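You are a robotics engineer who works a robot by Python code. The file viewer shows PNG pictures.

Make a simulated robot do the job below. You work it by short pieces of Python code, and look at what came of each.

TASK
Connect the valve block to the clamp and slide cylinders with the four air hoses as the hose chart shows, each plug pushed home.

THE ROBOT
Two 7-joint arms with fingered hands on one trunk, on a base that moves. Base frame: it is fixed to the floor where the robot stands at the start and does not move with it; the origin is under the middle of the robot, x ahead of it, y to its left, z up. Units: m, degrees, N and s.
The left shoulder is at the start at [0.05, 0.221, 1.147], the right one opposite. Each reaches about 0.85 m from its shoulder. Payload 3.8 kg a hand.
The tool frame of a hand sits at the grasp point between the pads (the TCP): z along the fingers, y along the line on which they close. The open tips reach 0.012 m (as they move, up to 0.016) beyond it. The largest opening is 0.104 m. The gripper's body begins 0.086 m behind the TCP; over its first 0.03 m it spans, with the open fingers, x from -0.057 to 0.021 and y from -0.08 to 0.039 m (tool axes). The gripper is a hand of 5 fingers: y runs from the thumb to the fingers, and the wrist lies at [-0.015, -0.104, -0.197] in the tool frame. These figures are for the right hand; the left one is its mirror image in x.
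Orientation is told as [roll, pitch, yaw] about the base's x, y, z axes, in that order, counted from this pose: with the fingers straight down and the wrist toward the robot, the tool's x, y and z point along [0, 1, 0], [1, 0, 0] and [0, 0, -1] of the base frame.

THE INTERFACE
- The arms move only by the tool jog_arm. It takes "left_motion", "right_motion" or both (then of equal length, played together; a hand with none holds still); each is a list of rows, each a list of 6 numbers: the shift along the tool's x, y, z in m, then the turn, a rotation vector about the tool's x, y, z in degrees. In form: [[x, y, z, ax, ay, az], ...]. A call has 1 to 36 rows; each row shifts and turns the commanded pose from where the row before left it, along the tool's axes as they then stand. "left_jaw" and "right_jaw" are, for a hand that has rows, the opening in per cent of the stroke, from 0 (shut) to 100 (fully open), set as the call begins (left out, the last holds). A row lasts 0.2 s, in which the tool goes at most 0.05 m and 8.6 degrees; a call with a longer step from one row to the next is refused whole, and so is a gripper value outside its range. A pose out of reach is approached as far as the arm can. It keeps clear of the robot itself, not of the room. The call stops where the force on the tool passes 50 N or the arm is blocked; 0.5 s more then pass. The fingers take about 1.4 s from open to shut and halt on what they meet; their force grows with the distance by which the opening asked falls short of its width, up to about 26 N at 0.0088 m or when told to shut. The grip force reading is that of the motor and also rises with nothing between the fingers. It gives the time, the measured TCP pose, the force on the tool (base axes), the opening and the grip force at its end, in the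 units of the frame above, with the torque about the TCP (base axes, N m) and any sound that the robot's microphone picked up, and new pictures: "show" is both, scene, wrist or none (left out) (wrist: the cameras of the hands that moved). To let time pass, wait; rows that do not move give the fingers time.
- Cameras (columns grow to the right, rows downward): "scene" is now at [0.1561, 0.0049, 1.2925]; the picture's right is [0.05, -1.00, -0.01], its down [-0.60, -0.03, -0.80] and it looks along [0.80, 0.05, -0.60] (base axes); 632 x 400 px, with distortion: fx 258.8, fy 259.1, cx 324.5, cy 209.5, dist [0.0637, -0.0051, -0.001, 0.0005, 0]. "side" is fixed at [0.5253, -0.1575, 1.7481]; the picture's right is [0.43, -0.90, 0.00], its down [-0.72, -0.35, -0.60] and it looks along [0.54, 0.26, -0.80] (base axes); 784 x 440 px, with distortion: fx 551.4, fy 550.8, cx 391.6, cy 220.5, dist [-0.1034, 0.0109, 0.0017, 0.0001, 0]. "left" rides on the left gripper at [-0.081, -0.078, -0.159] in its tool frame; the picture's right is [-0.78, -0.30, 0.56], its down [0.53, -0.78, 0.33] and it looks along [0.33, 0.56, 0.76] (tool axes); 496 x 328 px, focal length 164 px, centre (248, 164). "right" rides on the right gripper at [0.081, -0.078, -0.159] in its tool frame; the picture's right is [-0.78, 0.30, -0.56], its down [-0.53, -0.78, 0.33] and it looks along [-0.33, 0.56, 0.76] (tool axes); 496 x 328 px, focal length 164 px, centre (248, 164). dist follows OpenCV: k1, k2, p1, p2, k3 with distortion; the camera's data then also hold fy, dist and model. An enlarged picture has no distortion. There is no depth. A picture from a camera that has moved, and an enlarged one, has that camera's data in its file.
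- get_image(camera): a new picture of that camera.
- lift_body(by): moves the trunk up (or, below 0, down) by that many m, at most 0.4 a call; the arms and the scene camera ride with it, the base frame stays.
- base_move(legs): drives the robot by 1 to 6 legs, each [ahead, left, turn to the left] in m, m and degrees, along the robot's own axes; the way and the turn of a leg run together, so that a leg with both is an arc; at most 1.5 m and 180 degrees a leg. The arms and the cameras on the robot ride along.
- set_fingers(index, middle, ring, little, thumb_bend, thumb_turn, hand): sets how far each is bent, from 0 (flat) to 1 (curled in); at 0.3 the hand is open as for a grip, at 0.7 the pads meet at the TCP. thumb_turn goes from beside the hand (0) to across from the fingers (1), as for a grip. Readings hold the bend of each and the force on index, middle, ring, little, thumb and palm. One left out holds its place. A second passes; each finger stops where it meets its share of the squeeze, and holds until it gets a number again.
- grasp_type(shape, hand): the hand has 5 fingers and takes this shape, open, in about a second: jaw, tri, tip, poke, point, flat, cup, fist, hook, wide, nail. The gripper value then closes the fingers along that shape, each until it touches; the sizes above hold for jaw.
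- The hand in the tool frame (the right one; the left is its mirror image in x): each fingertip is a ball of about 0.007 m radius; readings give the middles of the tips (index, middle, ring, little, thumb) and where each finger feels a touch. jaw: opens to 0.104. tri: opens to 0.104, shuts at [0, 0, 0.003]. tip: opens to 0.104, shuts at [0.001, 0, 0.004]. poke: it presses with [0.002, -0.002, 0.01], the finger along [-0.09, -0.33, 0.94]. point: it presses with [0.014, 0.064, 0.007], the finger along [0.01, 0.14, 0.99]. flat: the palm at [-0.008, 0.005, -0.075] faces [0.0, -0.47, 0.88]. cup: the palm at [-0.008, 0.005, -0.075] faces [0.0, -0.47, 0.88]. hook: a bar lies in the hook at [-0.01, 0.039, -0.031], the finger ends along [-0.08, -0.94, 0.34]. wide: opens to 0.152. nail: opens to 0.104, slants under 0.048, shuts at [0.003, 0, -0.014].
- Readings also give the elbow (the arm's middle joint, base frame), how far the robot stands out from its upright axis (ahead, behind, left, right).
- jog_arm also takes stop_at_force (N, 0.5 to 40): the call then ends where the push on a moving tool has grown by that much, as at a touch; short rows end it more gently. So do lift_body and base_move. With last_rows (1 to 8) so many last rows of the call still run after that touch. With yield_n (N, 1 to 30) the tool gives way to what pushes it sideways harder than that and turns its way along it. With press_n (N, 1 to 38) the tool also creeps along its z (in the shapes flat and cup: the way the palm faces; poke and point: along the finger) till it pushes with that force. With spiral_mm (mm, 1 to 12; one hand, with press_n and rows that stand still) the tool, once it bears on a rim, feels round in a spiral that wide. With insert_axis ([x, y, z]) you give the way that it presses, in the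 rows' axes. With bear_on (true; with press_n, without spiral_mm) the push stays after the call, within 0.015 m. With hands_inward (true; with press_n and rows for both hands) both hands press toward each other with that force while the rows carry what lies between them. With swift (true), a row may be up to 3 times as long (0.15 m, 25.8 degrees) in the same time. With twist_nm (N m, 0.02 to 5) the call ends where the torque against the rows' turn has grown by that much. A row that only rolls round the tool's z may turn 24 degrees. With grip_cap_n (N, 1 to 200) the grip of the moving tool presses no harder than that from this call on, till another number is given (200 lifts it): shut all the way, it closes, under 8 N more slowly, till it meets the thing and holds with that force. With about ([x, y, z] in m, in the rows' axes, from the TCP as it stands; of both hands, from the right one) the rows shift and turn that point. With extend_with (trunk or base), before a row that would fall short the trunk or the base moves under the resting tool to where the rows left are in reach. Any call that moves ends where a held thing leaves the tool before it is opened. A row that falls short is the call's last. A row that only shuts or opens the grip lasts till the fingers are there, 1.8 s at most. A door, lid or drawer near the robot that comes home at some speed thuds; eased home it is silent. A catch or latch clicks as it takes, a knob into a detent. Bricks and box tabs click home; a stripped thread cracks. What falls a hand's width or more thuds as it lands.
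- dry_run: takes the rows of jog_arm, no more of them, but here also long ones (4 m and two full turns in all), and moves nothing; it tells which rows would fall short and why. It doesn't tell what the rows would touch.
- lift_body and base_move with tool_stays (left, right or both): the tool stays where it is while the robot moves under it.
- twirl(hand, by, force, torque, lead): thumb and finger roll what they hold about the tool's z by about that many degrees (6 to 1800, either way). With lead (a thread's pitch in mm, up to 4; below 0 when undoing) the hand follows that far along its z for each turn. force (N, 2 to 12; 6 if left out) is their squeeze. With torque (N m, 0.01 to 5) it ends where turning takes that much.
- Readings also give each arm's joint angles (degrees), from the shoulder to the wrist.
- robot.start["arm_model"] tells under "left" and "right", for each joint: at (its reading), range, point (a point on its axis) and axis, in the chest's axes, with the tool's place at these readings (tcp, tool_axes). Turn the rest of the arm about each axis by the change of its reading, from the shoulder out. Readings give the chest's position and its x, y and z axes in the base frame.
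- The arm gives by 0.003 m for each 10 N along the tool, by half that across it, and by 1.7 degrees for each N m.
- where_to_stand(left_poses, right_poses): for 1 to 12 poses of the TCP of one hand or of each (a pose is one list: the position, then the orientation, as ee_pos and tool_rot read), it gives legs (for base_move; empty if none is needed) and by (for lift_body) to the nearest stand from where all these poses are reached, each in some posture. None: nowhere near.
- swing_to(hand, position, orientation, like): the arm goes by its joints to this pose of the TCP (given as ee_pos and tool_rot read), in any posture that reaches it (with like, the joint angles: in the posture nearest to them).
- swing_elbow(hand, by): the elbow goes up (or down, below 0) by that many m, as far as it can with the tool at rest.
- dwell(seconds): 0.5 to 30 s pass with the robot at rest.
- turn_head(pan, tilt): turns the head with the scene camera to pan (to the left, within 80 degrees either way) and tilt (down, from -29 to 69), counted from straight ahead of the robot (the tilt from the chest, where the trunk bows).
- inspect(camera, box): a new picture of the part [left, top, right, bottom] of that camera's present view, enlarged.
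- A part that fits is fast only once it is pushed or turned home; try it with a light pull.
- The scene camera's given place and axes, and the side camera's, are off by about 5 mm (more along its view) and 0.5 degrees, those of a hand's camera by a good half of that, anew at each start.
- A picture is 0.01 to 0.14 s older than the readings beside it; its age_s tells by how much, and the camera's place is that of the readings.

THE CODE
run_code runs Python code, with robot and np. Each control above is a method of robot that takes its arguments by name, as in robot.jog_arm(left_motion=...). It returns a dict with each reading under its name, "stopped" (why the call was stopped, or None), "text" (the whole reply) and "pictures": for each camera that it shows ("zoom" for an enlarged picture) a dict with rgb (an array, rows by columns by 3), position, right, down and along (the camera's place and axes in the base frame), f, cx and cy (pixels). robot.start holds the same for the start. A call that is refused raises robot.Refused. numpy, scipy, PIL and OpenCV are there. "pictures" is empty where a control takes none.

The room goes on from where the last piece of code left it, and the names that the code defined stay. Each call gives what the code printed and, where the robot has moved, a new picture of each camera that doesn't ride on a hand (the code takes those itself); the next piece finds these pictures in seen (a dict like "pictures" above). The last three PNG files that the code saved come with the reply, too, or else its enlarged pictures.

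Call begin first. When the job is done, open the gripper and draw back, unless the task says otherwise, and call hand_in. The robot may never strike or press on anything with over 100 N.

Request:
begin()

```text
The code runs in /workdir/runs/start0.
time: 0.0
left_ee_pos: [0.4692, 0.2496, 1.0317]
left_tool_rot: [0.1, 0.0, 0.1]
left_ft_force: [-0.3, 0.0, 0.2]
left_moment: [0.03, -0.03, 0.0]
left_opening: 0.104
left_grasp_force: 0.0
left_shape: jaw
left_bend: [0.3, 0.3, 0.3, 0.3, 0.3, 0.97]
left_finger forces: [0.0, 0.0, 0.1, 0.0, 0.0, 0.0]
left_fingertips: [[-0.0054, 0.0576, 0.0033], [0.0113, 0.0593, 0.0041], [0.0283, 0.0601, -0.0003], [0.0424, 0.0568, -0.019], [-0.0002, -0.059, 0.0015]]
left_joint angles: [43.8, 42.7, -8.8, 127.8, 45.4, -110.5, 32.6]
left_elbow: [0.1996, 0.4164, 0.9868]
right_ee_pos: [0.5279, -0.1774, 1.0421]
right_tool_rot: [0.0, 0.0, 0.0]
right_ft_force: [0.2, -0.3, -0.2]
right_moment: [-0.01, -0.01, -0.03]
right_opening: 0.1036
right_grasp_force: 0.0
right_shape: jaw
right_bend: [0.3, 0.3, 0.3, 0.3, 0.3, 0.97]
right_finger forces: [0.1, 0.0, 0.0, 0.0, 0.0, 0.1]
right_fingertips: [[0.0062, 0.0582, 0.0027], [-0.0106, 0.0592, 0.0041], [-0.0281, 0.0585, 0.0002], [-0.0432, 0.057, -0.0189], [-0.0001, -0.0591, 0.0013]]
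right_joint angles: [80.6, 51.5, -53.9, 114.7, -122.2, 93.2, -128.2]
right_elbow: [0.2471, -0.4351, 1.1032]
trunk travel left (down, up): [-0.225, 0.231]
robot x, y, heading: [0.0011, -0.0015, 0.2]
stands out: [0.604, 0.319, 0.494, 0.512]
chest position: [0.0115, 0.0002, 1.1521]
chest axes: [[0.99, 0.0, -0.1411], [0.0, 1.0, 0.0], [0.1411, 0.0, 0.99]]
head pan, tilt: [3.0, 29.1]
at 0 s; pictures: scene, side
```

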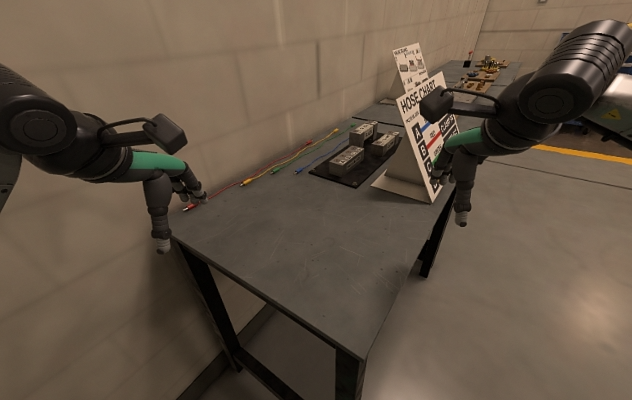

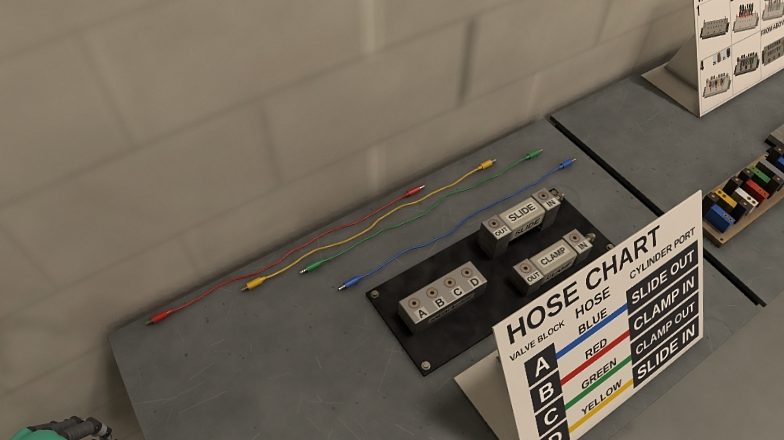

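```python
from PIL import Image
import json
print({k:v for k,v in robot.start.items() if k not in('pictures','text')})
def save(p,n):
    Image.fromarray(p['rgb']).save(n)
r=robot.inspect(camera='side',box=[480,180,720,440]);save(r['pictures']['zoom'],'a.png')
print({k:v for k,v in r['pictures']['zoom'].items() if k!='rgb'}, r['pictures']['zoom']['rgb'].shape)
r=robot.inspect(camera='side',box=[360,160,620,380]);save(r['pictures']['zoom'],'b.png')
r=robot.inspect(camera='side',box=[130,230,380,350]);save(r['pictures']['zoom'],'c.png')
```

```text
{'stopped': None, 'time': 0.0, 'left_ee_pos': [0.4692, 0.2496, 1.0317], 'left_tool_rot': [0.1, 0.0, 0.1], 'left_ft_force': [-0.3, 0.0, 0.2], 'left_moment': [0.03, -0.03, 0.0], 'left_opening': 0.104, 'left_grasp_force': 0.0, 'left_shape': 'jaw', 'left_bend': [0.3, 0.3, 0.3, 0.3, 0.3, 0.97], 'left_finger forces': [0.0, 0.0, 0.1, 0.0, 0.0, 0.0], 'left_fingertips': [[-0.0054, 0.0576, 0.0033], [0.0113, 0.0593, 0.0041], [0.0283, 0.0601, -0.0003], [0.0424, 0.0568, -0.019], [-0.0002, -0.059, 0.0015]], 'left_joint angles': [43.8, 42.7, -8.8, 127.8, 45.4, -110.5, 32.6], 'left_elbow': [0.1996, 0.4164, 0.9868], 'right_ee_pos': [0.5279, -0.1774, 1.0421], 'right_tool_rot': [0.0, 0.0, 0.0], 'right_ft_force': [0.2, -0.3, -0.2], 'right_moment': [-0.01, -0.01, -0.03], 'right_opening': 0.1036, 'right_grasp_force': 0.0, 'right_shape': 'jaw', 'right_bend': [0.3, 0.3, 0.3, 0.3, 0.3, 0.97], 'right_finger forces': [0.1, 0.0, 0.0, 0.0, 0.0, 0.1], 'right_fingertips': [[0.0062, 0.0582, 0.0027], [-0.0106, 0.0592, 0.0041], [-0.0281, 0.0585, 0.0002], [-0.0432, 0.057, -0.0189], [-0.0001, -0.0591, 0.0013]], 'right_joint angles': [80.6, 51.5, -53.9, 114.7, -122.2, 93.2, -128.2], 'right_elbow': [0.2471, -0.4351, 1.1032], 'trunk travel left (down, up)': [-0.225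, 0.231], 'robot x, y, heading': [0.0011, -0.0015, 0.2], 'stands out': [0.604, 0.319, 0.494, 0.512], 'chest position': [0.0115, 0.0002, 1.1521], 'chest axes': [[0.99, 0.0, -0.1411], [0.0, 1.0, 0.0], [0.1411, 0.0, 0.99]], 'head pan, tilt': [3.0, 29.1], 'arm_model': {'left': {'at': [43.79, 42.71, -8.83, 127.76, 45.37, -110.49, 32.61], 'range': [[-66.0, 170.0], [-23.0, 147.0], [-147.0, 147.0], [2.0, 144.0], [-164.0, 164.0], [-115.0, 115.0], [-172.0, 172.0]], 'point': [[0.0397, 0.1521, 0.0002], [0.0397, 0.2211, 0.0002], [0.0842, 0.2805, -0.0462], [0.2114, 0.4158, -0.1366], [0.27, 0.3767, -0.0534], [0.339, 0.2642, 0.1264], [0.3779, 0.2642, 0.0875]], 'axis': [[0.0, -1.0, 0.0], [0.7217, 0.0, 0.6922], [-0.5086, -0.6783, 0.5303], [0.3532, -0.726, -0.59], [-0.3093, 0.5046, -0.806], [-0.3802, -0.8425, -0.3815], [-0.7082, -0.0001, 0.706]], 'slides': [False, False, False, False, False, False, False], 'tcp': [0.4702, 0.2492, -0.0542], 'tool_axes': [[-0.0004, 1.0, -0.0002], [0.99, 0.0004, 0.1408], [0.1408, -0.0002, -0.99]]}, 'right': {'at': [80.59, 51.53, -53.86, 114.74, -122.19, 93.19, -128.25], 'range': [[-66.0, 170.0], [-23.0, 147.0], [-147.0, 147.0], [2.0, 144.0], [-164.0, 164.0], [-115.0, 115.0], [-172.0, 172.0]], 'point': [[0.0397, -0.1521, 0.0002], [0.0397, -0.2211, 0.0002], [0.0935, -0.2897, -0.0087], [0.2402, -0.4349, -0.0153], [0.3073, -0.3674, 0.038], [0.3958, -0.1926, 0.1444], [0.4348, -0.1926, 0.1056]], 'axis': [[0.0, -1.0, 0.0], [-0.1633, 0.0, -0.9866], [0.6137, -0.7829, -0.1016], [-0.3237, -0.3669, 0.8721], [0.3971, 0.784, 0.4772], [-0.5544, 0.6192, -0.5561], [0.7082, 0.0, -0.706]], 'slides': [False, False, False, False, False, False, False], 'tcp': [0.527, -0.1776, -0.0362], 'tool_axes': [[0.0002, 1.0, 0.0001], [0.9901, -0.0002, 0.1407], [0.1407, 0.0001, -0.9901]]}}}
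{'position': array([ 0.5253, -0.1575,  1.7481]), 'right': array([ 0.4346, -0.9006,  0.    ]), 'down': array([-0.7177, -0.3463, -0.6041]), 'along': array([ 0.544 ,  0.2625, -0.7969]), 'f': 891.2, 'cx': 89.9, 'cy': 68.7, 'age_s': 0.03} (443, 784, 3)
at 0 s; pictures: a.png, b.png, c.png
```

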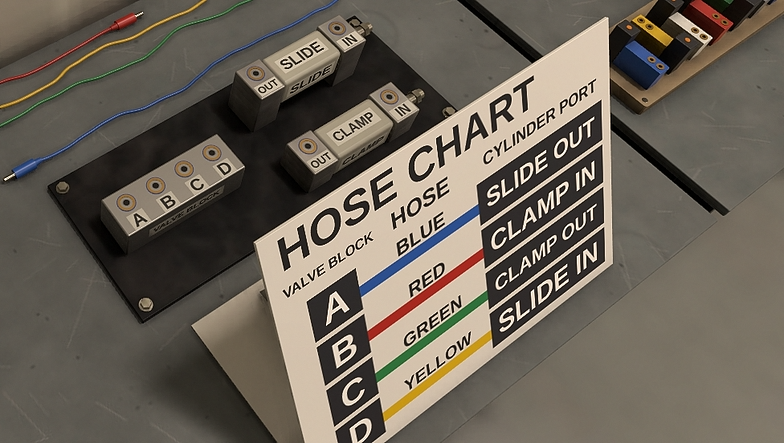

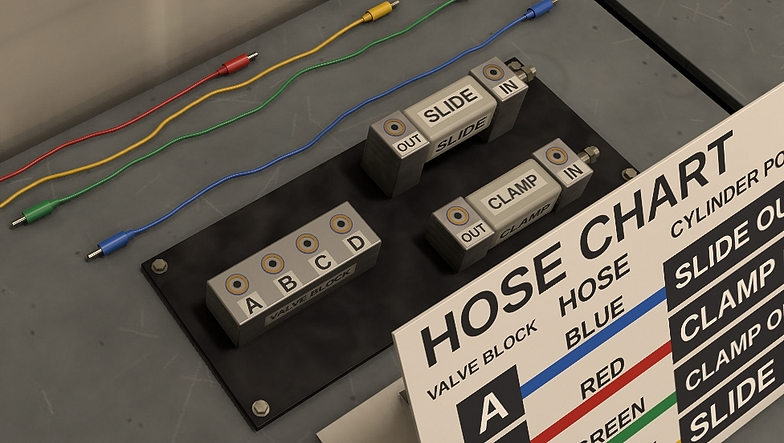

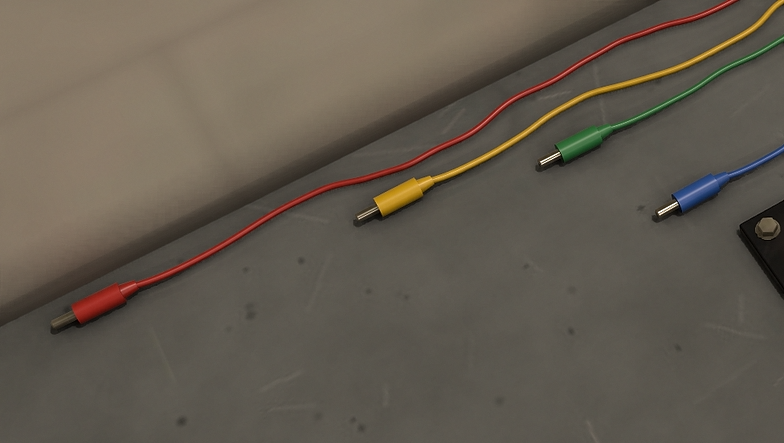

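```python
import cv2
from scipy.spatial.transform import Rotation as Rot
np.set_printoptions(precision=4,suppress=True)
for c in robot.start['pictures']:
    print(c,{k:v for k,v in robot.start['pictures'][c].items() if k!='rgb'})
def ray(p,u,v):
    if 'dist' in p and p['dist'] is not None:
        K=np.array([[p['f'],0,p['cx']],[0,p.get('fy',p['f']),p['cy']],[0,0,1]])
        x,y=cv2.undistortPoints(np.array([[[u,v]]],float),K,np.array(p['dist'],float))[0,0]
    else:
        x,y=(u-p['cx'])/p['f'],(v-p['cy'])/p['f']
    d=np.array(p['right'])*x+np.array(p['down'])*y+np.array(p['along'])
    return np.array(p['position']),d/np.linalg.norm(d)
def onz(p,u,v,z):
    o,d=ray(p,u,v); return o+d*(z-o[2])/d[2]
def tri(*obs):
    A=np.zeros((3,3));b=np.zeros(3);rs=[]
    for p,u,v in obs:
        o,d=ray(p,u,v);M=np.eye(3)-np.outer(d,d);A+=M;b+=M@o;rs.append((o,M))
    x=np.linalg.solve(A,b)
    return x,[float(np.linalg.norm(M@(x-o))) for o,M in rs]
def proj(p,X):
    X=np.array(X,float)-np.array(p['position'])
    c=np.array([X@p['right'],X@p['down'],X@p['along']])
    if 'dist' in p and p['dist'] is not None:
        K=np.array([[p['f'],0,p['cx']],[0,p.get('fy',p['f']),p['cy']],[0,0,1]])
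        return cv2.projectPoints(c[None],np.zeros(3),np.zeros(3),K,np.array(p['dist'],float))[0][0,0]
    return np.array([p['cx']+p['f']*c[0]/c[2],p['cy']+p['f']*c[1]/c[2]])
def zoom(cam,box,n=None):
    p=robot.inspect(camera=cam,box=[int(b) for b in box])['pictures']['zoom']
    if n: save(p,n)
    return p
z1=zoom('scene',[290,105,420,195],'a.png')
z2=zoom('side',[360,160,620,380],'b.png')
z3=zoom('scene',[160,110,350,250],'c.png')
```

```text
scene {'position': array([0.1561, 0.0049, 1.2925]), 'right': array([ 0.0516, -0.9986, -0.0073]), 'down': array([-0.6041, -0.0254, -0.7965]), 'along': array([ 0.7953,  0.0455, -0.6046]), 'f': 258.8, 'cx': 324.5, 'cy': 209.5, 'fy': 259.1, 'dist': array([ 0.0637, -0.0051, -0.001 ,  0.0005,  0.    ]), 'model': 'radial', 'age_s': 0.04}
right {'position': array([ 0.4493, -0.0966,  1.2005]), 'right': array([ 0.2962, -0.7762,  0.5564]), 'down': array([-0.7766, -0.5349, -0.3326]), 'along': array([ 0.5558, -0.3337, -0.7614]), 'f': 164.4, 'cx': 248.0, 'cy': 164.0, 'age_s': 0.026}
left {'position': array([0.3907, 0.1689, 1.1912]), 'right': array([-0.2955, -0.7765, -0.5566]), 'down': array([-0.777 ,  0.5342, -0.3329]), 'along': array([ 0.5558,  0.3341, -0.7612]), 'f': 164.4, 'cx': 248.0, 'cy': 164.0, 'age_s': 0.028}
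side {'position': array([ 0.5253, -0.1575,  1.7481]), 'right': array([ 0.4346, -0.9006,  0.    ]), 'down': array([-0.7177, -0.3463, -0.6041]), 'along': array([ 0.544 ,  0.2625, -0.7969]), 'f': 551.4, 'cx': 391.6, 'cy': 220.5, 'fy': 550.8, 'dist': array([-0.1034,  0.0109,  0.0017,  0.0001,  0.    ]), 'model': 'radial', 'age_s': 0.03}
at 0 s; pictures: a.png, b.png, c.png
```

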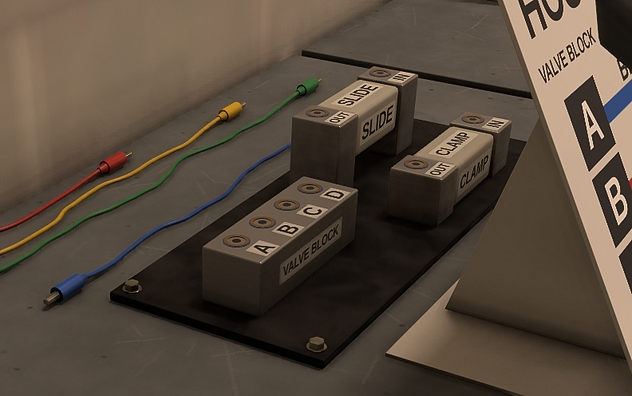

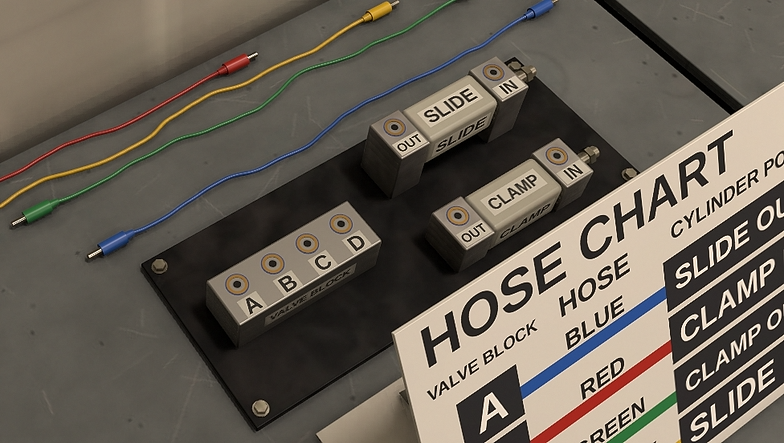

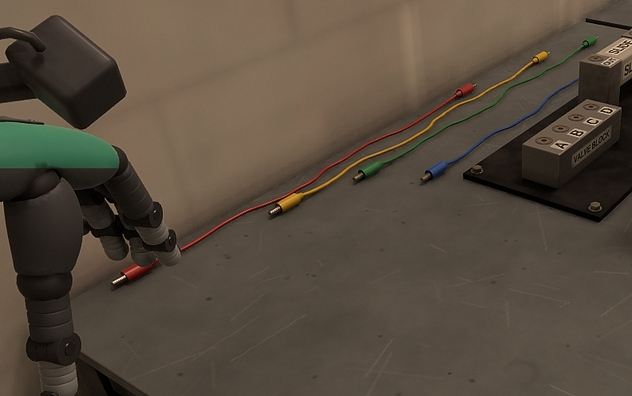

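```python
pts={'A':((236,241),(237,284)),'B':((262,222),(272,264)),'C':((287,205),(307,244)),'D':((310,188),(341,224)),
'SO':((317,113),(394,127)),'SI':((376,73),(493,72)),'CO':((416,164),(457,215)),'CI':((473,119),(557,155)),
'boltFL':((316,342),(260,408)),'boltBL':((131,284),(159,265)),'blue1':((67,287),(115,243)),'red2':((113,162),(236,64)),'yel2':((231,111),(379,11)),'corner':((323,362),(257,430))}
P0={}
for k,(a,b) in pts.items():
    x,e=tri((z1,*a),(z2,*b));P0[k]=x;print(k,x,np.round(e,4))
S=robot.start['pictures']['side'];Sc=robot.start['pictures']['scene']
zt=0.80
```

```text
A [0.9638 0.0092 0.8909] [0.0013 0.0013]
B [ 0.9955 -0.0109  0.8919] [0.0012 0.0012]
C [ 1.029  -0.0313  0.8912] [0.0011 0.0011]
D [ 1.0626 -0.0514  0.8911] [0.0009 0.0009]
SO [ 1.173  -0.0605  0.9138] [0.0007 0.0007]
SI [ 1.2835 -0.1245  0.9124] [0.0017 0.0017]
CO [ 1.1199 -0.1452  0.8894] [0.001 0.001]
CI [ 1.2292 -0.2112  0.8887] [0.0002 0.0002]
boltFL [ 0.8823 -0.051   0.8518] [0.0014 0.0014]
boltBL [0.9724 0.0924 0.8475] [0.0015 0.0015]
blue1 [0.9797 0.1447 0.8395] [0.0008 0.0008]
red2 [1.239  0.1333 0.8374] [0.001 0.001]
yel2 [1.3826 0.019  0.8369] [0.0009 0.0009]
corner [ 0.8656 -0.0557  0.8452] [0.0014 0.0014]
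at 0 s; pictures: none, as the robot has not moved
```

```python
zt=0.832
th=np.radians(-31.2)
U=np.array([np.cos(th),np.sin(th),0]);V=np.array([-np.sin(th),np.cos(th),0])
def uv(x): return np.array([x@U,x@V,x[2]])
for k in P0: print(k,uv(P0[k]))
for k,(u,v) in {'tBL':(108,333),'tBR':(545,117),'tFR':(765,307),'red1':(160,317),'yel1':(254,284),'gr1':(311,268),'bl1':(350,284),'red2':(414,191),'y2':(487,164),'g2':(534,154),'b2':(567,163),'chartfootBL':(455,378)}.items():
    print(k,uv(onz(S,u,v,zt+0.003)))
for k,(u,v) in {'tBL':(172,235),'tFL':(364,360),'tFR':(446,205),'chartfootBL':(371,186),'chartfootFL':(431,204)}.items():
    print(k,uv(onz(Sc,u,v,zt)),onz(Sc,u,v,zt))
print(tri((S,493,326),(Sc,396,99)),uv(tri((S,493,326),(Sc,396,99))[0]))
print(tri((S,702,190),(Sc,442,71)),uv(tri((S,702,190),(Sc,442,71))[0]))
r=robot.turn_head(pan=-40,tilt=35); save(r['pictures']['scene'],'a.png')
r=robot.turn_head(pan=-75,tilt=35); save(r['pictures']['scene'],'b.png')
r=robot.turn_head(pan=70,tilt=40); save(r['pictures']['scene'],'c.png')
r=robot.turn_head(pan=0,tilt=35)
```

```text
A [0.8196 0.5071 0.8909]
B [0.8572 0.5064 0.8919]
C [0.8964 0.5063 0.8912]
D [0.9355 0.5065 0.8911]
SO [1.0347 0.5559 0.9138]
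SI [1.1623 0.5584 0.9124]
CO [1.0331 0.4559 0.8894]
CI [1.1608 0.4561 0.8887]
boltFL [0.7811 0.4135 0.8518]
boltBL [0.7839 0.5828 0.8475]
blue1 [0.763  0.6313 0.8395]
red2 [0.9907 0.7558 0.8374]
yel2 [1.1728 0.7325 0.8369]
corner [0.7693 0.4007 0.8452]
tBL [0.3258 0.7851 0.835 ]
tBR [1.399  0.7802 0.835 ]
tFR [1.4033 0.1446 0.835 ]
red1 [0.4219 0.7641 0.835 ]
yel1 [0.6027 0.7334 0.835 ]
gr1 [0.7126 0.7058 0.835 ]
bl1 [0.7583 0.633  0.835 ]
red2 [0.9928 0.7584 0.835 ]
y2 [1.177  0.7346 0.835 ]
g2 [1.2894 0.7002 0.835 ]
b2 [1.3347 0.6376 0.835 ]
chartfootBL [0.8142 0.3729 0.835 ]
tBL [0.3238 0.6944 0.832 ] [0.6367 0.4262 0.832 ]
tFL [0.3282 0.1445 0.832 ] [ 0.3556 -0.0465  0.832 ]
tFR [0.8476 0.142  0.832 ] [ 0.7986 -0.3176  0.832 ]
chartfootBL [0.8234 0.3722 0.832 ] [ 0.8971 -0.1082  0.832 ]
chartfootFL [0.8289 0.1794 0.832 ] [ 0.802  -0.2759  0.832 ]
(array([ 0.8643, -0.1378,  1.1109]), [0.0006194832031274741, 0.0006194832031274256]) [0.8107 0.3298 1.1109]
(array([ 1.2319, -0.3597,  1.1071]), [0.001879027425793578, 0.0018790274257936286]) [1.24   0.3305 1.1071]
at 7 s; pictures: scene, side, a.png, b.png, c.png
```

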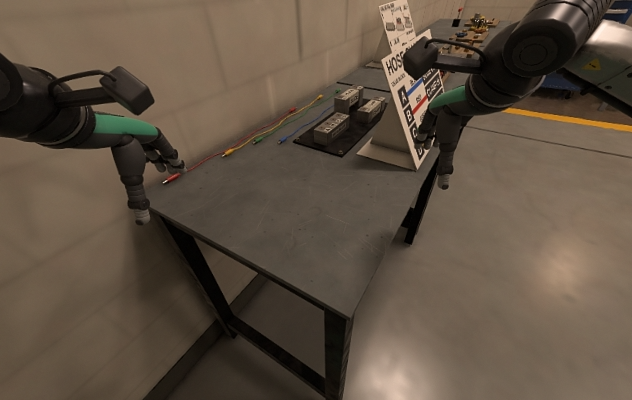

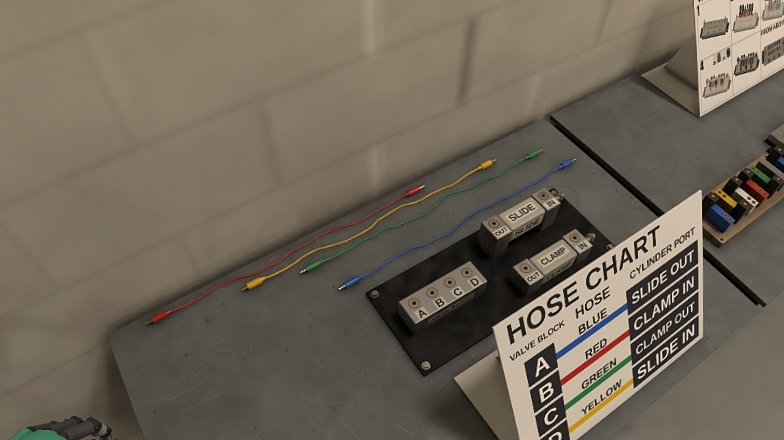

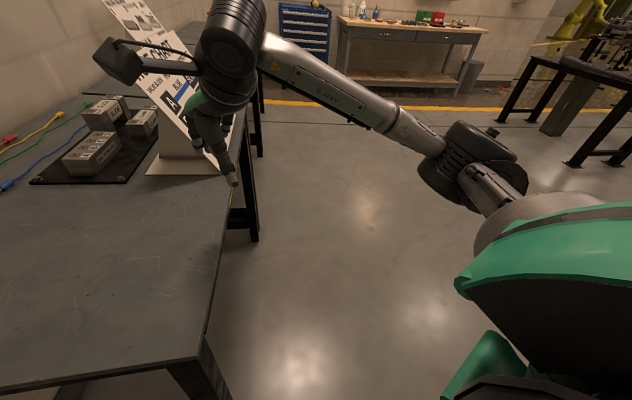

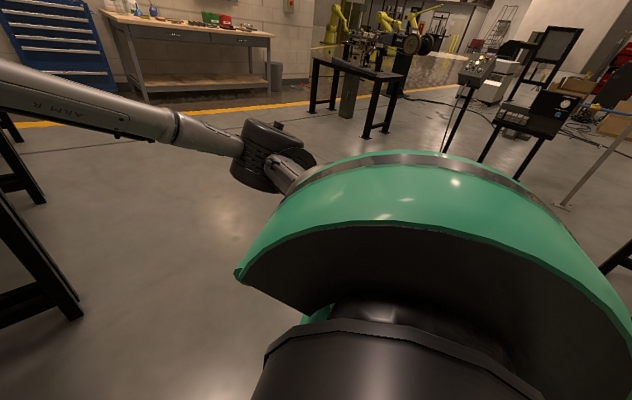

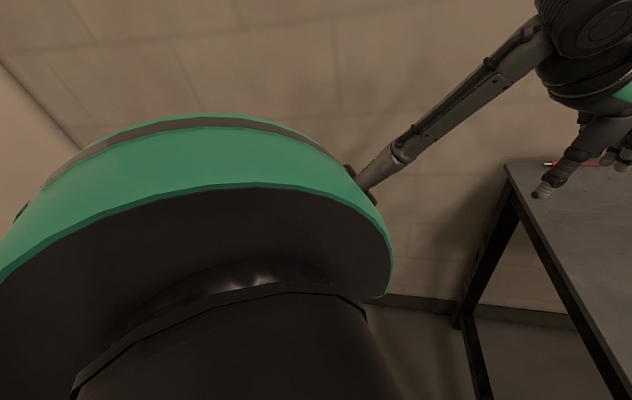

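```python
def brief(r,h=None):
    ks=['time','stopped','robot x, y, heading','chest position','chest axes','trunk travel left (down, up)','stands out']
    for k in ks:
        if k in r: print(k,r[k],end='; ')
    print()
    for s in ([h] if h else ['left','right']):
        print(s,{k[len(s)+1:]:v for k,v in r.items() if k.startswith(s+'_')})
r=robot.lift_body(by=0.2);brief(r)
r=robot.turn_head(pan=0,tilt=69); save(r['pictures']['scene'],'a.png')
r=robot.grasp_type(shape='tip',hand='right');brief(r,'right')
r=robot.grasp_type(shape='nail',hand='left');brief(r,'left')
save(robot.get_image(camera='left')['pictures']['left'],'b.png')
save(robot.get_image(camera='right')['pictures']['right'],'c.png')
r=robot.turn_head(pan=0,tilt=30)
```

```text
time 10.5; stopped None; robot x, y, heading [0.0011, -0.0015, 0.2]; chest position [-0.0278, -0.0004, 1.3538]; chest axes [[1.0, 0.0, -0.0041], [0.0, 1.0, 0.0], [0.0041, 0.0, 1.0]]; trunk travel left (down, up) [-0.425, 0.031]; stands out [0.605, 0.319, 0.489, 0.502]; 
left {'ee_pos': [0.4696, 0.2492, 1.2312], 'tool_rot': [-0.1, 0.2, -0.1], 'ft_force': [0.5, 0.1, 0.3], 'moment': [-0.01, -0.01, 0.0], 'opening': 0.104, 'grasp_force': 0.0, 'shape': 'jaw', 'bend': [0.3, 0.3, 0.3, 0.3, 0.3, 0.97], 'finger forces': [0.1, 0.0, 0.1, 0.1, 0.0, 0.0], 'fingertips': [[-0.0054, 0.0576, 0.0033], [0.0113, 0.0593, 0.0041], [0.0283, 0.0601, -0.0003], [0.0424, 0.0568, -0.019], [-0.0002, -0.059, 0.0015]], 'joint angles': [40.1, 41.8, -14.3, 119.6, 43.1, -105.7, 30.5], 'elbow': [0.1755, 0.4116, 1.2003]}
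right {'ee_pos': [0.5296, -0.1775, 1.2401], 'tool_rot': [0.0, 0.1, 0.1], 'ft_force': [-0.3, 0.7, -0.1], 'moment': [-0.05, -0.01, 0.0], 'opening': 0.1036, 'grasp_force': 0.0, 'shape': 'jaw', 'bend': [0.3, 0.3, 0.3, 0.3, 0.3, 0.97], 'finger forces': [0.0, 0.1, 0.0, 0.1, 0.0, 0.1], 'fingertips': [[0.0062, 0.0582, 0.0027], [-0.0106, 0.0592, 0.0041], [-0.0281, 0.0585, 0.0002], [-0.0432, 0.057, -0.0189], [-0.0001, -0.0591, 0.0013]], 'joint angles': [79.3, 49.5, -63.1, 105.8, -121.2, 86.5, -130.1], 'elbow': [0.2191, -0.425, 1.3295]}
time 12.8; stopped None; robot x, y, heading [0.0011, -0.0015, 0.2]; chest position [-0.0305, -0.0013, 1.3543]; chest axes [[1.0, 0.0, -0.0036], [0.0, 1.0, 0.0], [0.0036, 0.0, 1.0]]; trunk travel left (down, up) [-0.425, 0.031]; stands out [0.595, 0.319, 0.489, 0.502]; 
right {'ee_pos': [0.5275, -0.1768, 1.2418], 'tool_rot': [0.0, 0.0, 0.0], 'ft_force': [0.7, -1.1, 0.2], 'moment': [0.01, 0.0, 0.0], 'opening': 0.0978, 'grasp_force': 0.1, 'shape': 'tip', 'bend': [0.31, 0.92, 0.92, 0.92, 0.3, 0.97], 'finger forces': [0.0, 0.0, 0.1, 0.0, 0.0, 0.0], 'fingertips': [[0.0002, 0.0585, 0.0016], [-0.0091, -0.0035, -0.0455], [-0.0259, -0.0067, -0.0502], [-0.0373, -0.0081, -0.0548], [-0.0001, -0.0591, 0.0013]], 'joint angles': [79.4, 49.5, -63.0, 105.8, -121.2, 86.6, -130.1], 'elbow': [0.2191, -0.425, 1.3295]}
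time 13.7; stopped None; robot x, y, heading [0.0011, -0.0015, 0.2]; chest position [-0.0305, -0.0013, 1.3543]; chest axes [[1.0, 0.0, -0.0036], [0.0, 1.0, 0.0], [0.0036, 0.0, 1.0]]; trunk travel left (down, up) [-0.425, 0.031]; stands out [0.595, 0.319, 0.489, 0.502]; 
left {'ee_pos': [0.4681, 0.2495, 1.2318], 'tool_rot': [-0.1, 0.2, -0.1], 'ft_force': [0.1, 0.7, 0.2], 'moment': [-0.03, 0.0, 0.05], 'opening': 0.0984, 'grasp_force': 0.0, 'shape': 'nail', 'bend': [0.31, 0.9, 0.92, 0.92, 0.3, 0.97], 'finger forces': [0.1, 0.1, 0.0, 0.0, 0.0, 0.0], 'fingertips': [[0.0001, 0.058, 0.0024], [0.009, -0.0036, -0.0426], [0.0253, -0.007, -0.0497], [0.0369, -0.0092, -0.0561], [-0.0002, -0.059, 0.0015]], 'joint angles': [40.2, 41.8, -14.3, 119.6, 43.2, -105.8, 30.6], 'elbow': [0.1755, 0.4116, 1.2003]}
at 16 s; pictures: scene, side, a.png, b.png, c.png
```

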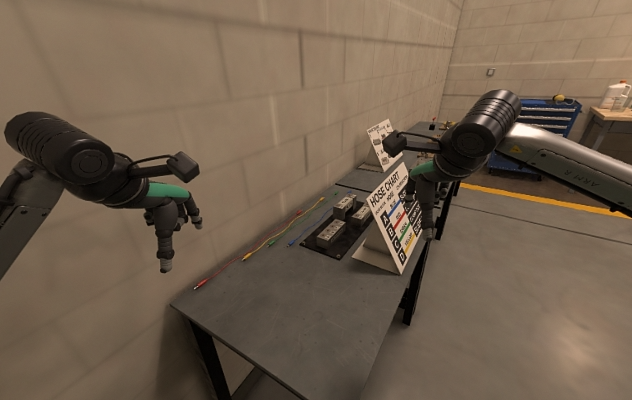

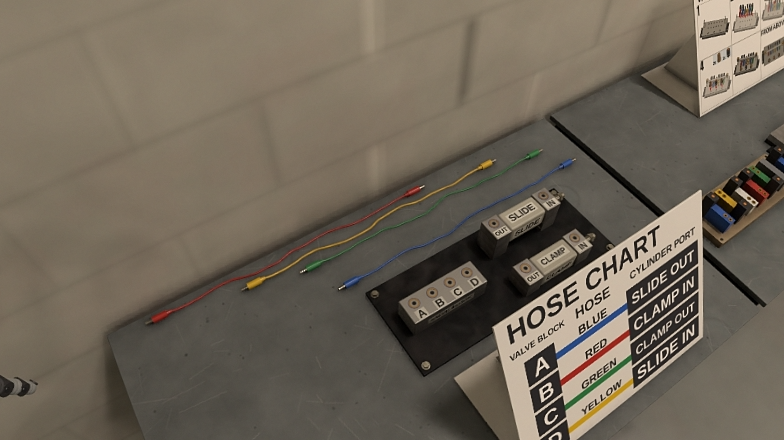

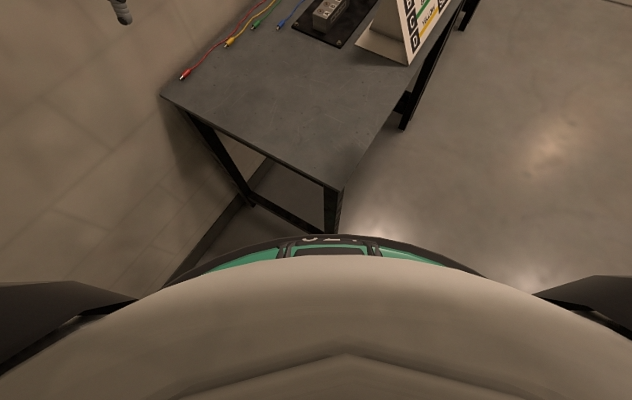

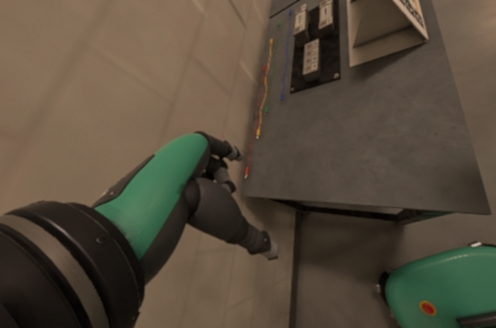

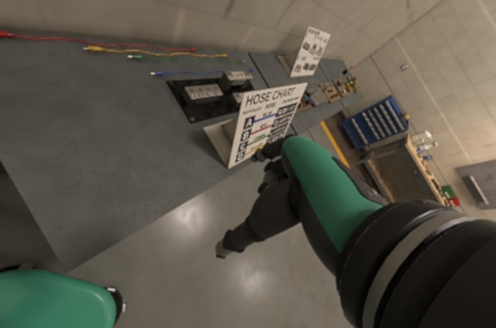

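```python
L=robot.get_image(camera='left')['pictures']['left'];Rr=robot.get_image(camera='right')['pictures']['right']
for z in (0.08,0.2,0.3):
    print(z,onz(L,378,285,z),onz(L,480,243,z),onz(Rr,126,300,z),onz(Rr,25,266,z))
r=robot.base_move(legs=[[-0.2,-0.40,0]]);brief(r);print(r['text'][-300:])
```

```text
0.08 [0.1594 0.2752 0.08  ] [ 0.2054 -0.2154  0.08  ] [ 0.1713 -0.279   0.08  ] [0.199  0.2002 0.08  ]
0.2 [0.1806 0.2655 0.2   ] [ 0.2224 -0.1802  0.2   ] [ 0.1966 -0.2623  0.2   ] [0.2218 0.1733 0.2   ]
0.3 [0.1983 0.2573 0.3   ] [ 0.2365 -0.1509  0.3   ] [ 0.2177 -0.2484  0.3   ] [0.2407 0.151  0.3   ]
time 21.4; stopped None; robot x, y, heading [-0.2003, -0.4039, -0.3]; chest position [-0.2254, -0.4, 1.354]; chest axes [[1.0, -0.0052, -0.004], [0.0052, 1.0, -0.0012], [0.0041, 0.0012, 1.0]]; trunk travel left (down, up) [-0.424, 0.032]; stands out [0.595, 0.387, 0.49, 0.501]; 
left {'ee_pos': [0.2724, -0.1539, 1.2325], 'tool_rot': [0.0, 0.2, -0.2], 'ft_force': [0.3, -0.1, 0.2], 'moment': [-0.01, 0.0, 0.02], 'opening': 0.0983, 'grasp_force': 0.1, 'shape': 'nail', 'bend': [0.31, 0.93, 0.95, 0.96, 0.3, 0.97], 'finger forces': [0.0, 0.0, 0.0, 0.1, 0.0, 0.1], 'fingertips': [[0.0001, 0.058, 0.0024], [0.0089, -0.003, -0.0467], [0.025, -0.0072, -0.0552], [0.0364, -0.0076, -0.0616], [-0.0001, -0.06, 0.0028]], 'joint angles': [40.3, 41.8, -14.3, 119.6, 43.2, -105.8, 30.5], 'elbow': [-0.0214, 0.0063, 1.2024]}
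right {'ee_pos': [0.3302, -0.5804, 1.2418], 'tool_rot': [-0.1, 0.0, -0.3], 'ft_force': [-0.3, 0.6, -1.1], 'moment': [0.01, -0.03, -0.01], 'opening': 0.0977, 'grasp_force': 0.0, 'shape': 'tip', 'bend': [0.31, 0.93, 0.95, 0.96, 0.3, 0.97], 'finger forces': [0.0, 0.1, 0.0, 0.1, 0.0, 0.0], 'fingertips': [[0.0002, 0.0585, 0.0016], [-0.0087, -0.0037, -0.0471], [-0.0248, -0.0072, -0.0549], [-0.0362, -0.009, -0.0626], [-0.0004, -0.0595, 0.0021]], 'joint angles': [79.4, 49.6, -63.0, 105.9, -121.1, 86.6, -130.1], 'elbow': [0.0168, -0.829, 1.3282]}
 -0.829, 1.3282]
trunk travel left (down, up): [-0.424, 0.032]
robot x, y, heading: [-0.2003, -0.4039, -0.3]
stands out: [0.595, 0.387, 0.49, 0.501]
chest position: [-0.2254, -0.4, 1.354]
chest axes: [[1.0, -0.0052, -0.004], [0.0052, 1.0, -0.0012], [0.0041, 0.0012, 1.0]]
head pan, tilt: [-0.1, 30.0]
at 22 s; pictures: scene, side
```

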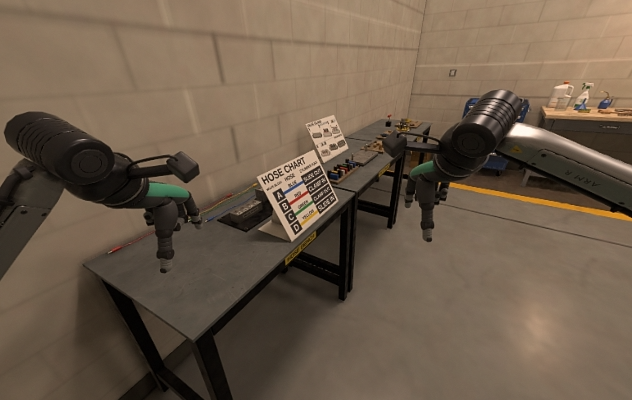

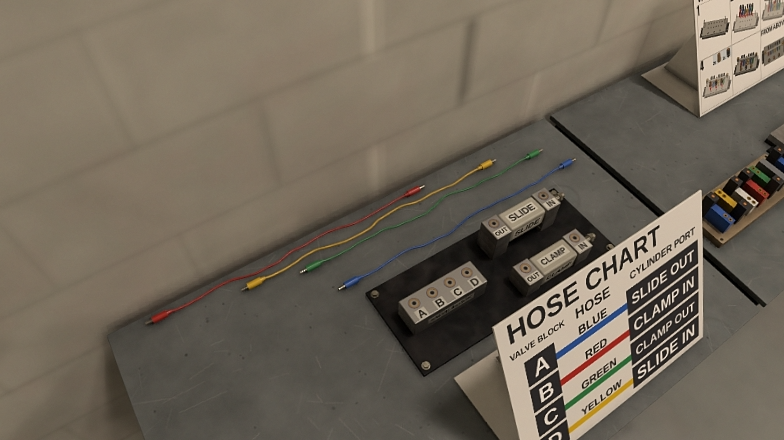

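```python
last=r
def W(u,v,z): return U*u+V*v+np.array([0,0,z])
def drive(u,v,head=None,**kw):
    global last
    x,y,h=last['robot x, y, heading']
    t=W(u,v,0)[:2]-np.array([x,y]);a=np.radians(h)
    legs=[[float(t[0]*np.cos(a)+t[1]*np.sin(a)),float(-t[0]*np.sin(a)+t[1]*np.cos(a)),0]]
    if head is not None: legs.append([0,0,float(head+58.8-h)])
    last=robot.base_move(legs=legs,**kw)
    x,y,h=last['robot x, y, heading'];print('base uv',uv(np.array([x,y,0]))[:2],h-58.8,last['stopped'])
    return last
r=drive(0.8,-0.45,0);brief(r)
r=robot.turn_head(pan=0,tilt=40);last=r
save(robot.get_image(camera='left')['pictures']['left'],'b.png')
save(robot.get_image(camera='right')['pictures']['right'],'c.png')
```

```text
base uv [ 0.7973 -0.4531] -0.19999999999999574 None
time 31.8; stopped None; robot x, y, heading [0.4473, -0.8006, 58.6]; chest position [0.4323, -0.8254, 1.3544]; chest axes [[0.5213, 0.8534, -0.0036], [-0.8534, 0.5213, -0.0001], [0.0018, 0.0031, 1.0]]; trunk travel left (down, up) [-0.424, 0.032]; stands out [0.595, 0.392, 0.489, 0.503]; 
left {'ee_pos': [0.4781, -0.27, 1.2319], 'tool_rot': [0.0, 0.3, 58.6], 'ft_force': [0.0, -0.5, 0.1], 'moment': [0.0, -0.01, 0.02], 'opening': 0.0983, 'grasp_force': 0.0, 'shape': 'nail', 'bend': [0.31, 0.93, 0.95, 0.96, 0.3, 0.97], 'finger forces': [0.1, 0.0, 0.0, 0.0, 0.0, 0.0], 'fingertips': [[0.0001, 0.058, 0.0024], [0.0089, -0.003, -0.0467], [0.025, -0.0072, -0.0552], [0.0364, -0.0076, -0.0616], [-0.0001, -0.06, 0.0028]], 'joint angles': [40.2, 41.8, -14.2, 119.6, 43.2, -105.8, 30.5], 'elbow': [0.1864, -0.4325, 1.2033]}
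right {'ee_pos': [0.8746, -0.4433, 1.242], 'tool_rot': [0.0, 0.1, 58.6], 'ft_force': [0.0, -1.0, -0.2], 'moment': [0.02, -0.01, -0.03], 'opening': 0.0977, 'grasp_force': 0.0, 'shape': 'tip', 'bend': [0.31, 0.93, 0.95, 0.96, 0.3, 0.97], 'finger forces': [0.0, 0.1, 0.0, 0.0, 0.1, 0.0], 'fingertips': [[0.0002, 0.0585, 0.0016], [-0.0087, -0.0037, -0.0471], [-0.0248, -0.0072, -0.0549], [-0.0362, -0.009, -0.0626], [-0.0004, -0.0595, 0.0021]], 'joint angles': [79.4, 49.6, -63.0, 105.9, -121.2, 86.6, -130.1], 'elbow': [0.9254, -0.8348, 1.3286]}
at 33 s; pictures: scene, side, b.png, c.png
```

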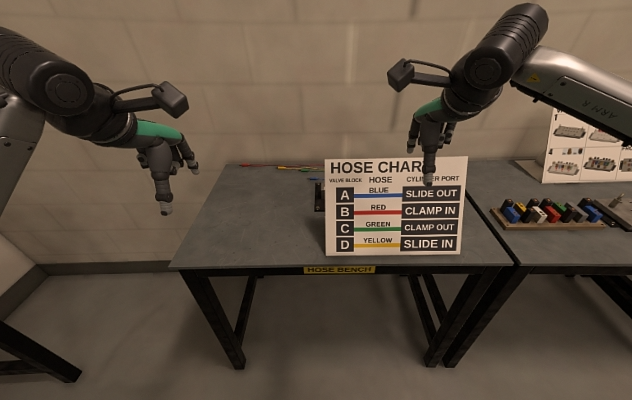

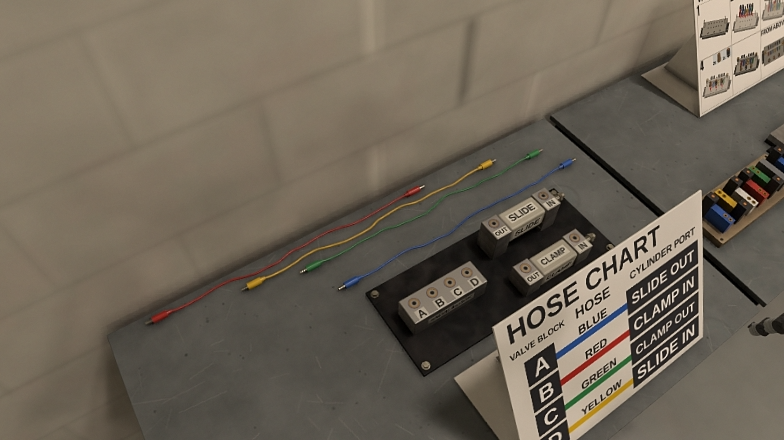

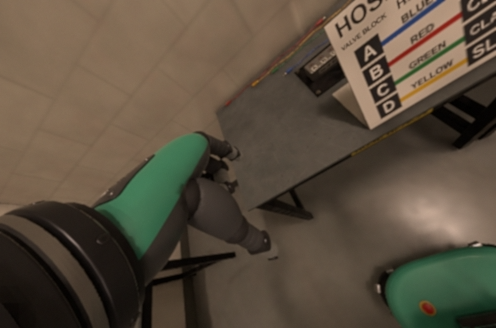

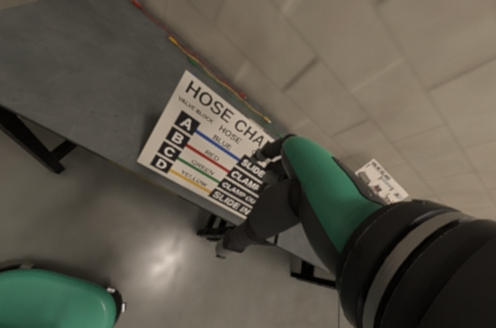

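```python
R0=np.array([[0,1,0],[1,0,0],[0,0,-1.]]).T
BW=np.column_stack([U,V,[0,0,1]])   # bench->world
def Rof(rpy): return Rot.from_euler('xyz',rpy,degrees=True).as_matrix()@R0
def rpyof(R): return Rot.from_matrix(R@R0.T).as_euler('xyz',degrees=True)
def pose(h,r=None):
    r=r or last
    return np.array(r[h+'_ee_pos']),Rof(r[h+'_tool_rot'])
def bpose(h,r=None):
    p,R=pose(h,r);return BW.T@p,BW.T@R
def rows_between(p0,Ra,p1,Rb,ds=0.03,da=6,n=None):
    rv=Rot.from_matrix(Ra.T@Rb).as_rotvec()
    if n is None: n=max(1,int(np.ceil(np.linalg.norm(p1-p0)/ds)),int(np.ceil(np.degrees(np.linalg.norm(rv))/da)))
    rows=[]
    for i in range(n):
        Ri=Ra@Rot.from_rotvec(rv*i/n).as_matrix()
        rows.append([float(x) for x in np.r_[Ri.T@(p1-p0)/n,np.degrees(rv)/n]])
    return rows
def jog(h,rows,jaw=None,**kw):
    global last
    a={h+'_motion':rows}
    if jaw is not None: a[h+'_jaw']=jaw
    last=robot.jog_arm(**a,**kw)
    if last['stopped']: print('STOPPED:',last['stopped'])
    return last
def st(h):
    p,R=bpose(h)
    print(h,'t',last['time'],'p',p,'x',R[:,0].round(2),'y',R[:,1].round(2),'z',R[:,2].round(2),'F',(BW.T@np.array(last[h+'_ft_force'])).round(1),'open',last[h+'_opening'],'g',last[h+'_grasp_force'],'elb',uv(np.array(last[h+'_elbow'])).round(3),'q',last[h+'_joint angles'])
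def goto(h,p,R=None,ds=0.03,da=6,jaw=None,quiet=False,**kw):
    # bench coordinates
    p0,Ra=bpose(h)
    if R is None:R=Ra
    rows=rows_between(p0,Ra,np.array(p,float),R,ds,da)
    for i in range(0,len(rows),36):
        r=jog(h,rows[i:i+36],jaw,**kw)
        if r['stopped']:break
    if not quiet: st(h)
    return last
Rd=np.array([[-1,0,0],[0,1,0],[0,0,-1.]]).T  # fingers down, y toward the wall (bench axes)
def rot(ax,deg):
    ax={'u':[1,0,0],'v':[0,1,0],'z':[0,0,1]}[ax] if isinstance(ax,str) else ax
    return Rot.from_rotvec(np.array(ax,float)/np.linalg.norm(ax)*np.radians(deg)).as_matrix()
def img(c,n=None):
    p=robot.get_image(camera=c)['pictures'][c]
    if n: save(p,n)
    return p
st('left');st('right')
p,R=bpose('left')
goto('left',p+[-0.1,-0.1,-0.1],rot('z',-50)@Rd)
print(last['text'][-400:])
L=img('left','a.png')
```

```text
left t 33.0 p [0.5487 0.0171 1.2331] x [-1.  0. -0.] y [ 0.  1. -0.] z [ 0. -0. -1.] F [ 0.4 -0.  -0.3] open 0.0983 g 0.1 elb [ 0.383 -0.273  1.203] q [40.3, 41.8, -14.3, 119.6, 43.2, -105.8, 30.5]
right t 33.0 p [0.9783 0.0737 1.2419] x [-1.  0.  0.] y [ 0.  1. -0.] z [-0. -0. -1.] F [-0.5  0.2  0.4] open 0.0977 g 0.0 elb [ 1.224 -0.235  1.329] q [79.4, 49.6, -63.0, 105.9, -121.1, 86.6, -130.1]
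left t 37.6 p [ 0.4502 -0.0824  1.1319] x [-0.64  0.77  0.01] y [0.77 0.64 0.  ] z [-0.  0. -1.] F [-0.2  0.2 -0.7] open 0.0983 g 0.0 elb [ 0.344 -0.43   1.174] q [-5.2, 49.7, 25.2, 118.0, 81.5, -91.2, -35.3]
.0]
right_elbow: [0.9236, -0.8371, 1.3287]
left joints allow a turn about the tool's z of: [160.0, -100.0]
trunk travel left (down, up): [-0.424, 0.032]
robot x, y, heading: [0.4473, -0.8006, 58.5]
stands out: [0.595, 0.392, 0.522, 0.503]
chest position: [0.4317, -0.8245, 1.3561]
chest axes: [[0.5221, 0.8529, -0.0034], [-0.8529, 0.5221, -0.0001], [0.0017, 0.0029, 1.0]]
head pan, tilt: [-0.1, 40.1]
at 38 s; pictures: scene, side, a.png
```

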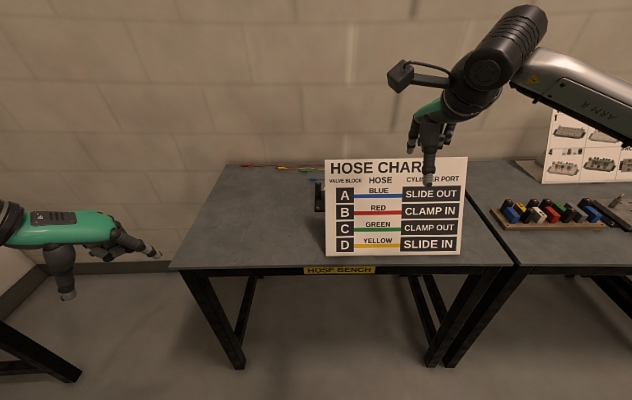

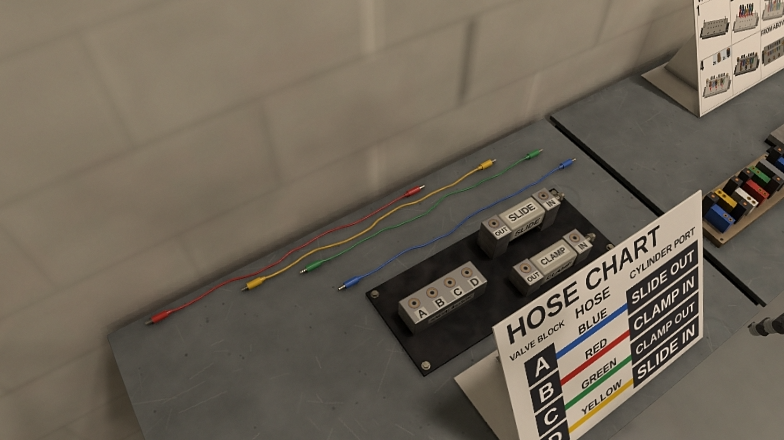

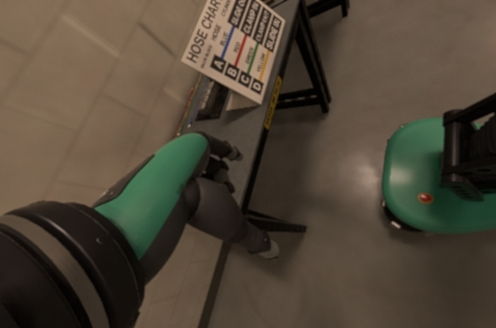

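```python
p,R=bpose('left')
goto('left',[0.36,-0.2,1.13],rot('z',-90)@rot('u',15)@Rd)
L=img('left','a.png')
ub=uv(np.array(last['robot x, y, heading'][:2]+[0]))
im=cv2.resize(L['rgb'],None,fx=2,fy=2)
for z in np.arange(0.3,1.31,0.1):
    for dv in (-0.1,0,0.1,0.2):
        q=proj(L,W(ub[0]-0.08,ub[1]+dv,z))*2
        cv2.circle(im,(int(q[0]),int(q[1])),3,(255,0,0) if abs(z-0.8)<.01 else ((255,255,0) if dv==0 else (0,255,255)),-1)
Image.fromarray(im).save('a.png')
```

```text
left t 41.8 p [ 0.3585 -0.2028  1.1312] x [ 0.  1. -0.] y [ 0.96 -0.    0.27] z [ 0.27 -0.   -0.96] F [ 0.6  0.6 -1.1] open 0.0983 g 0.1 elb [ 0.314 -0.489  1.231] q [-30.7, 59.0, 45.9, 97.5, 119.2, -110.0, -88.3]
at 42 s; pictures: scene, side, a.png
```

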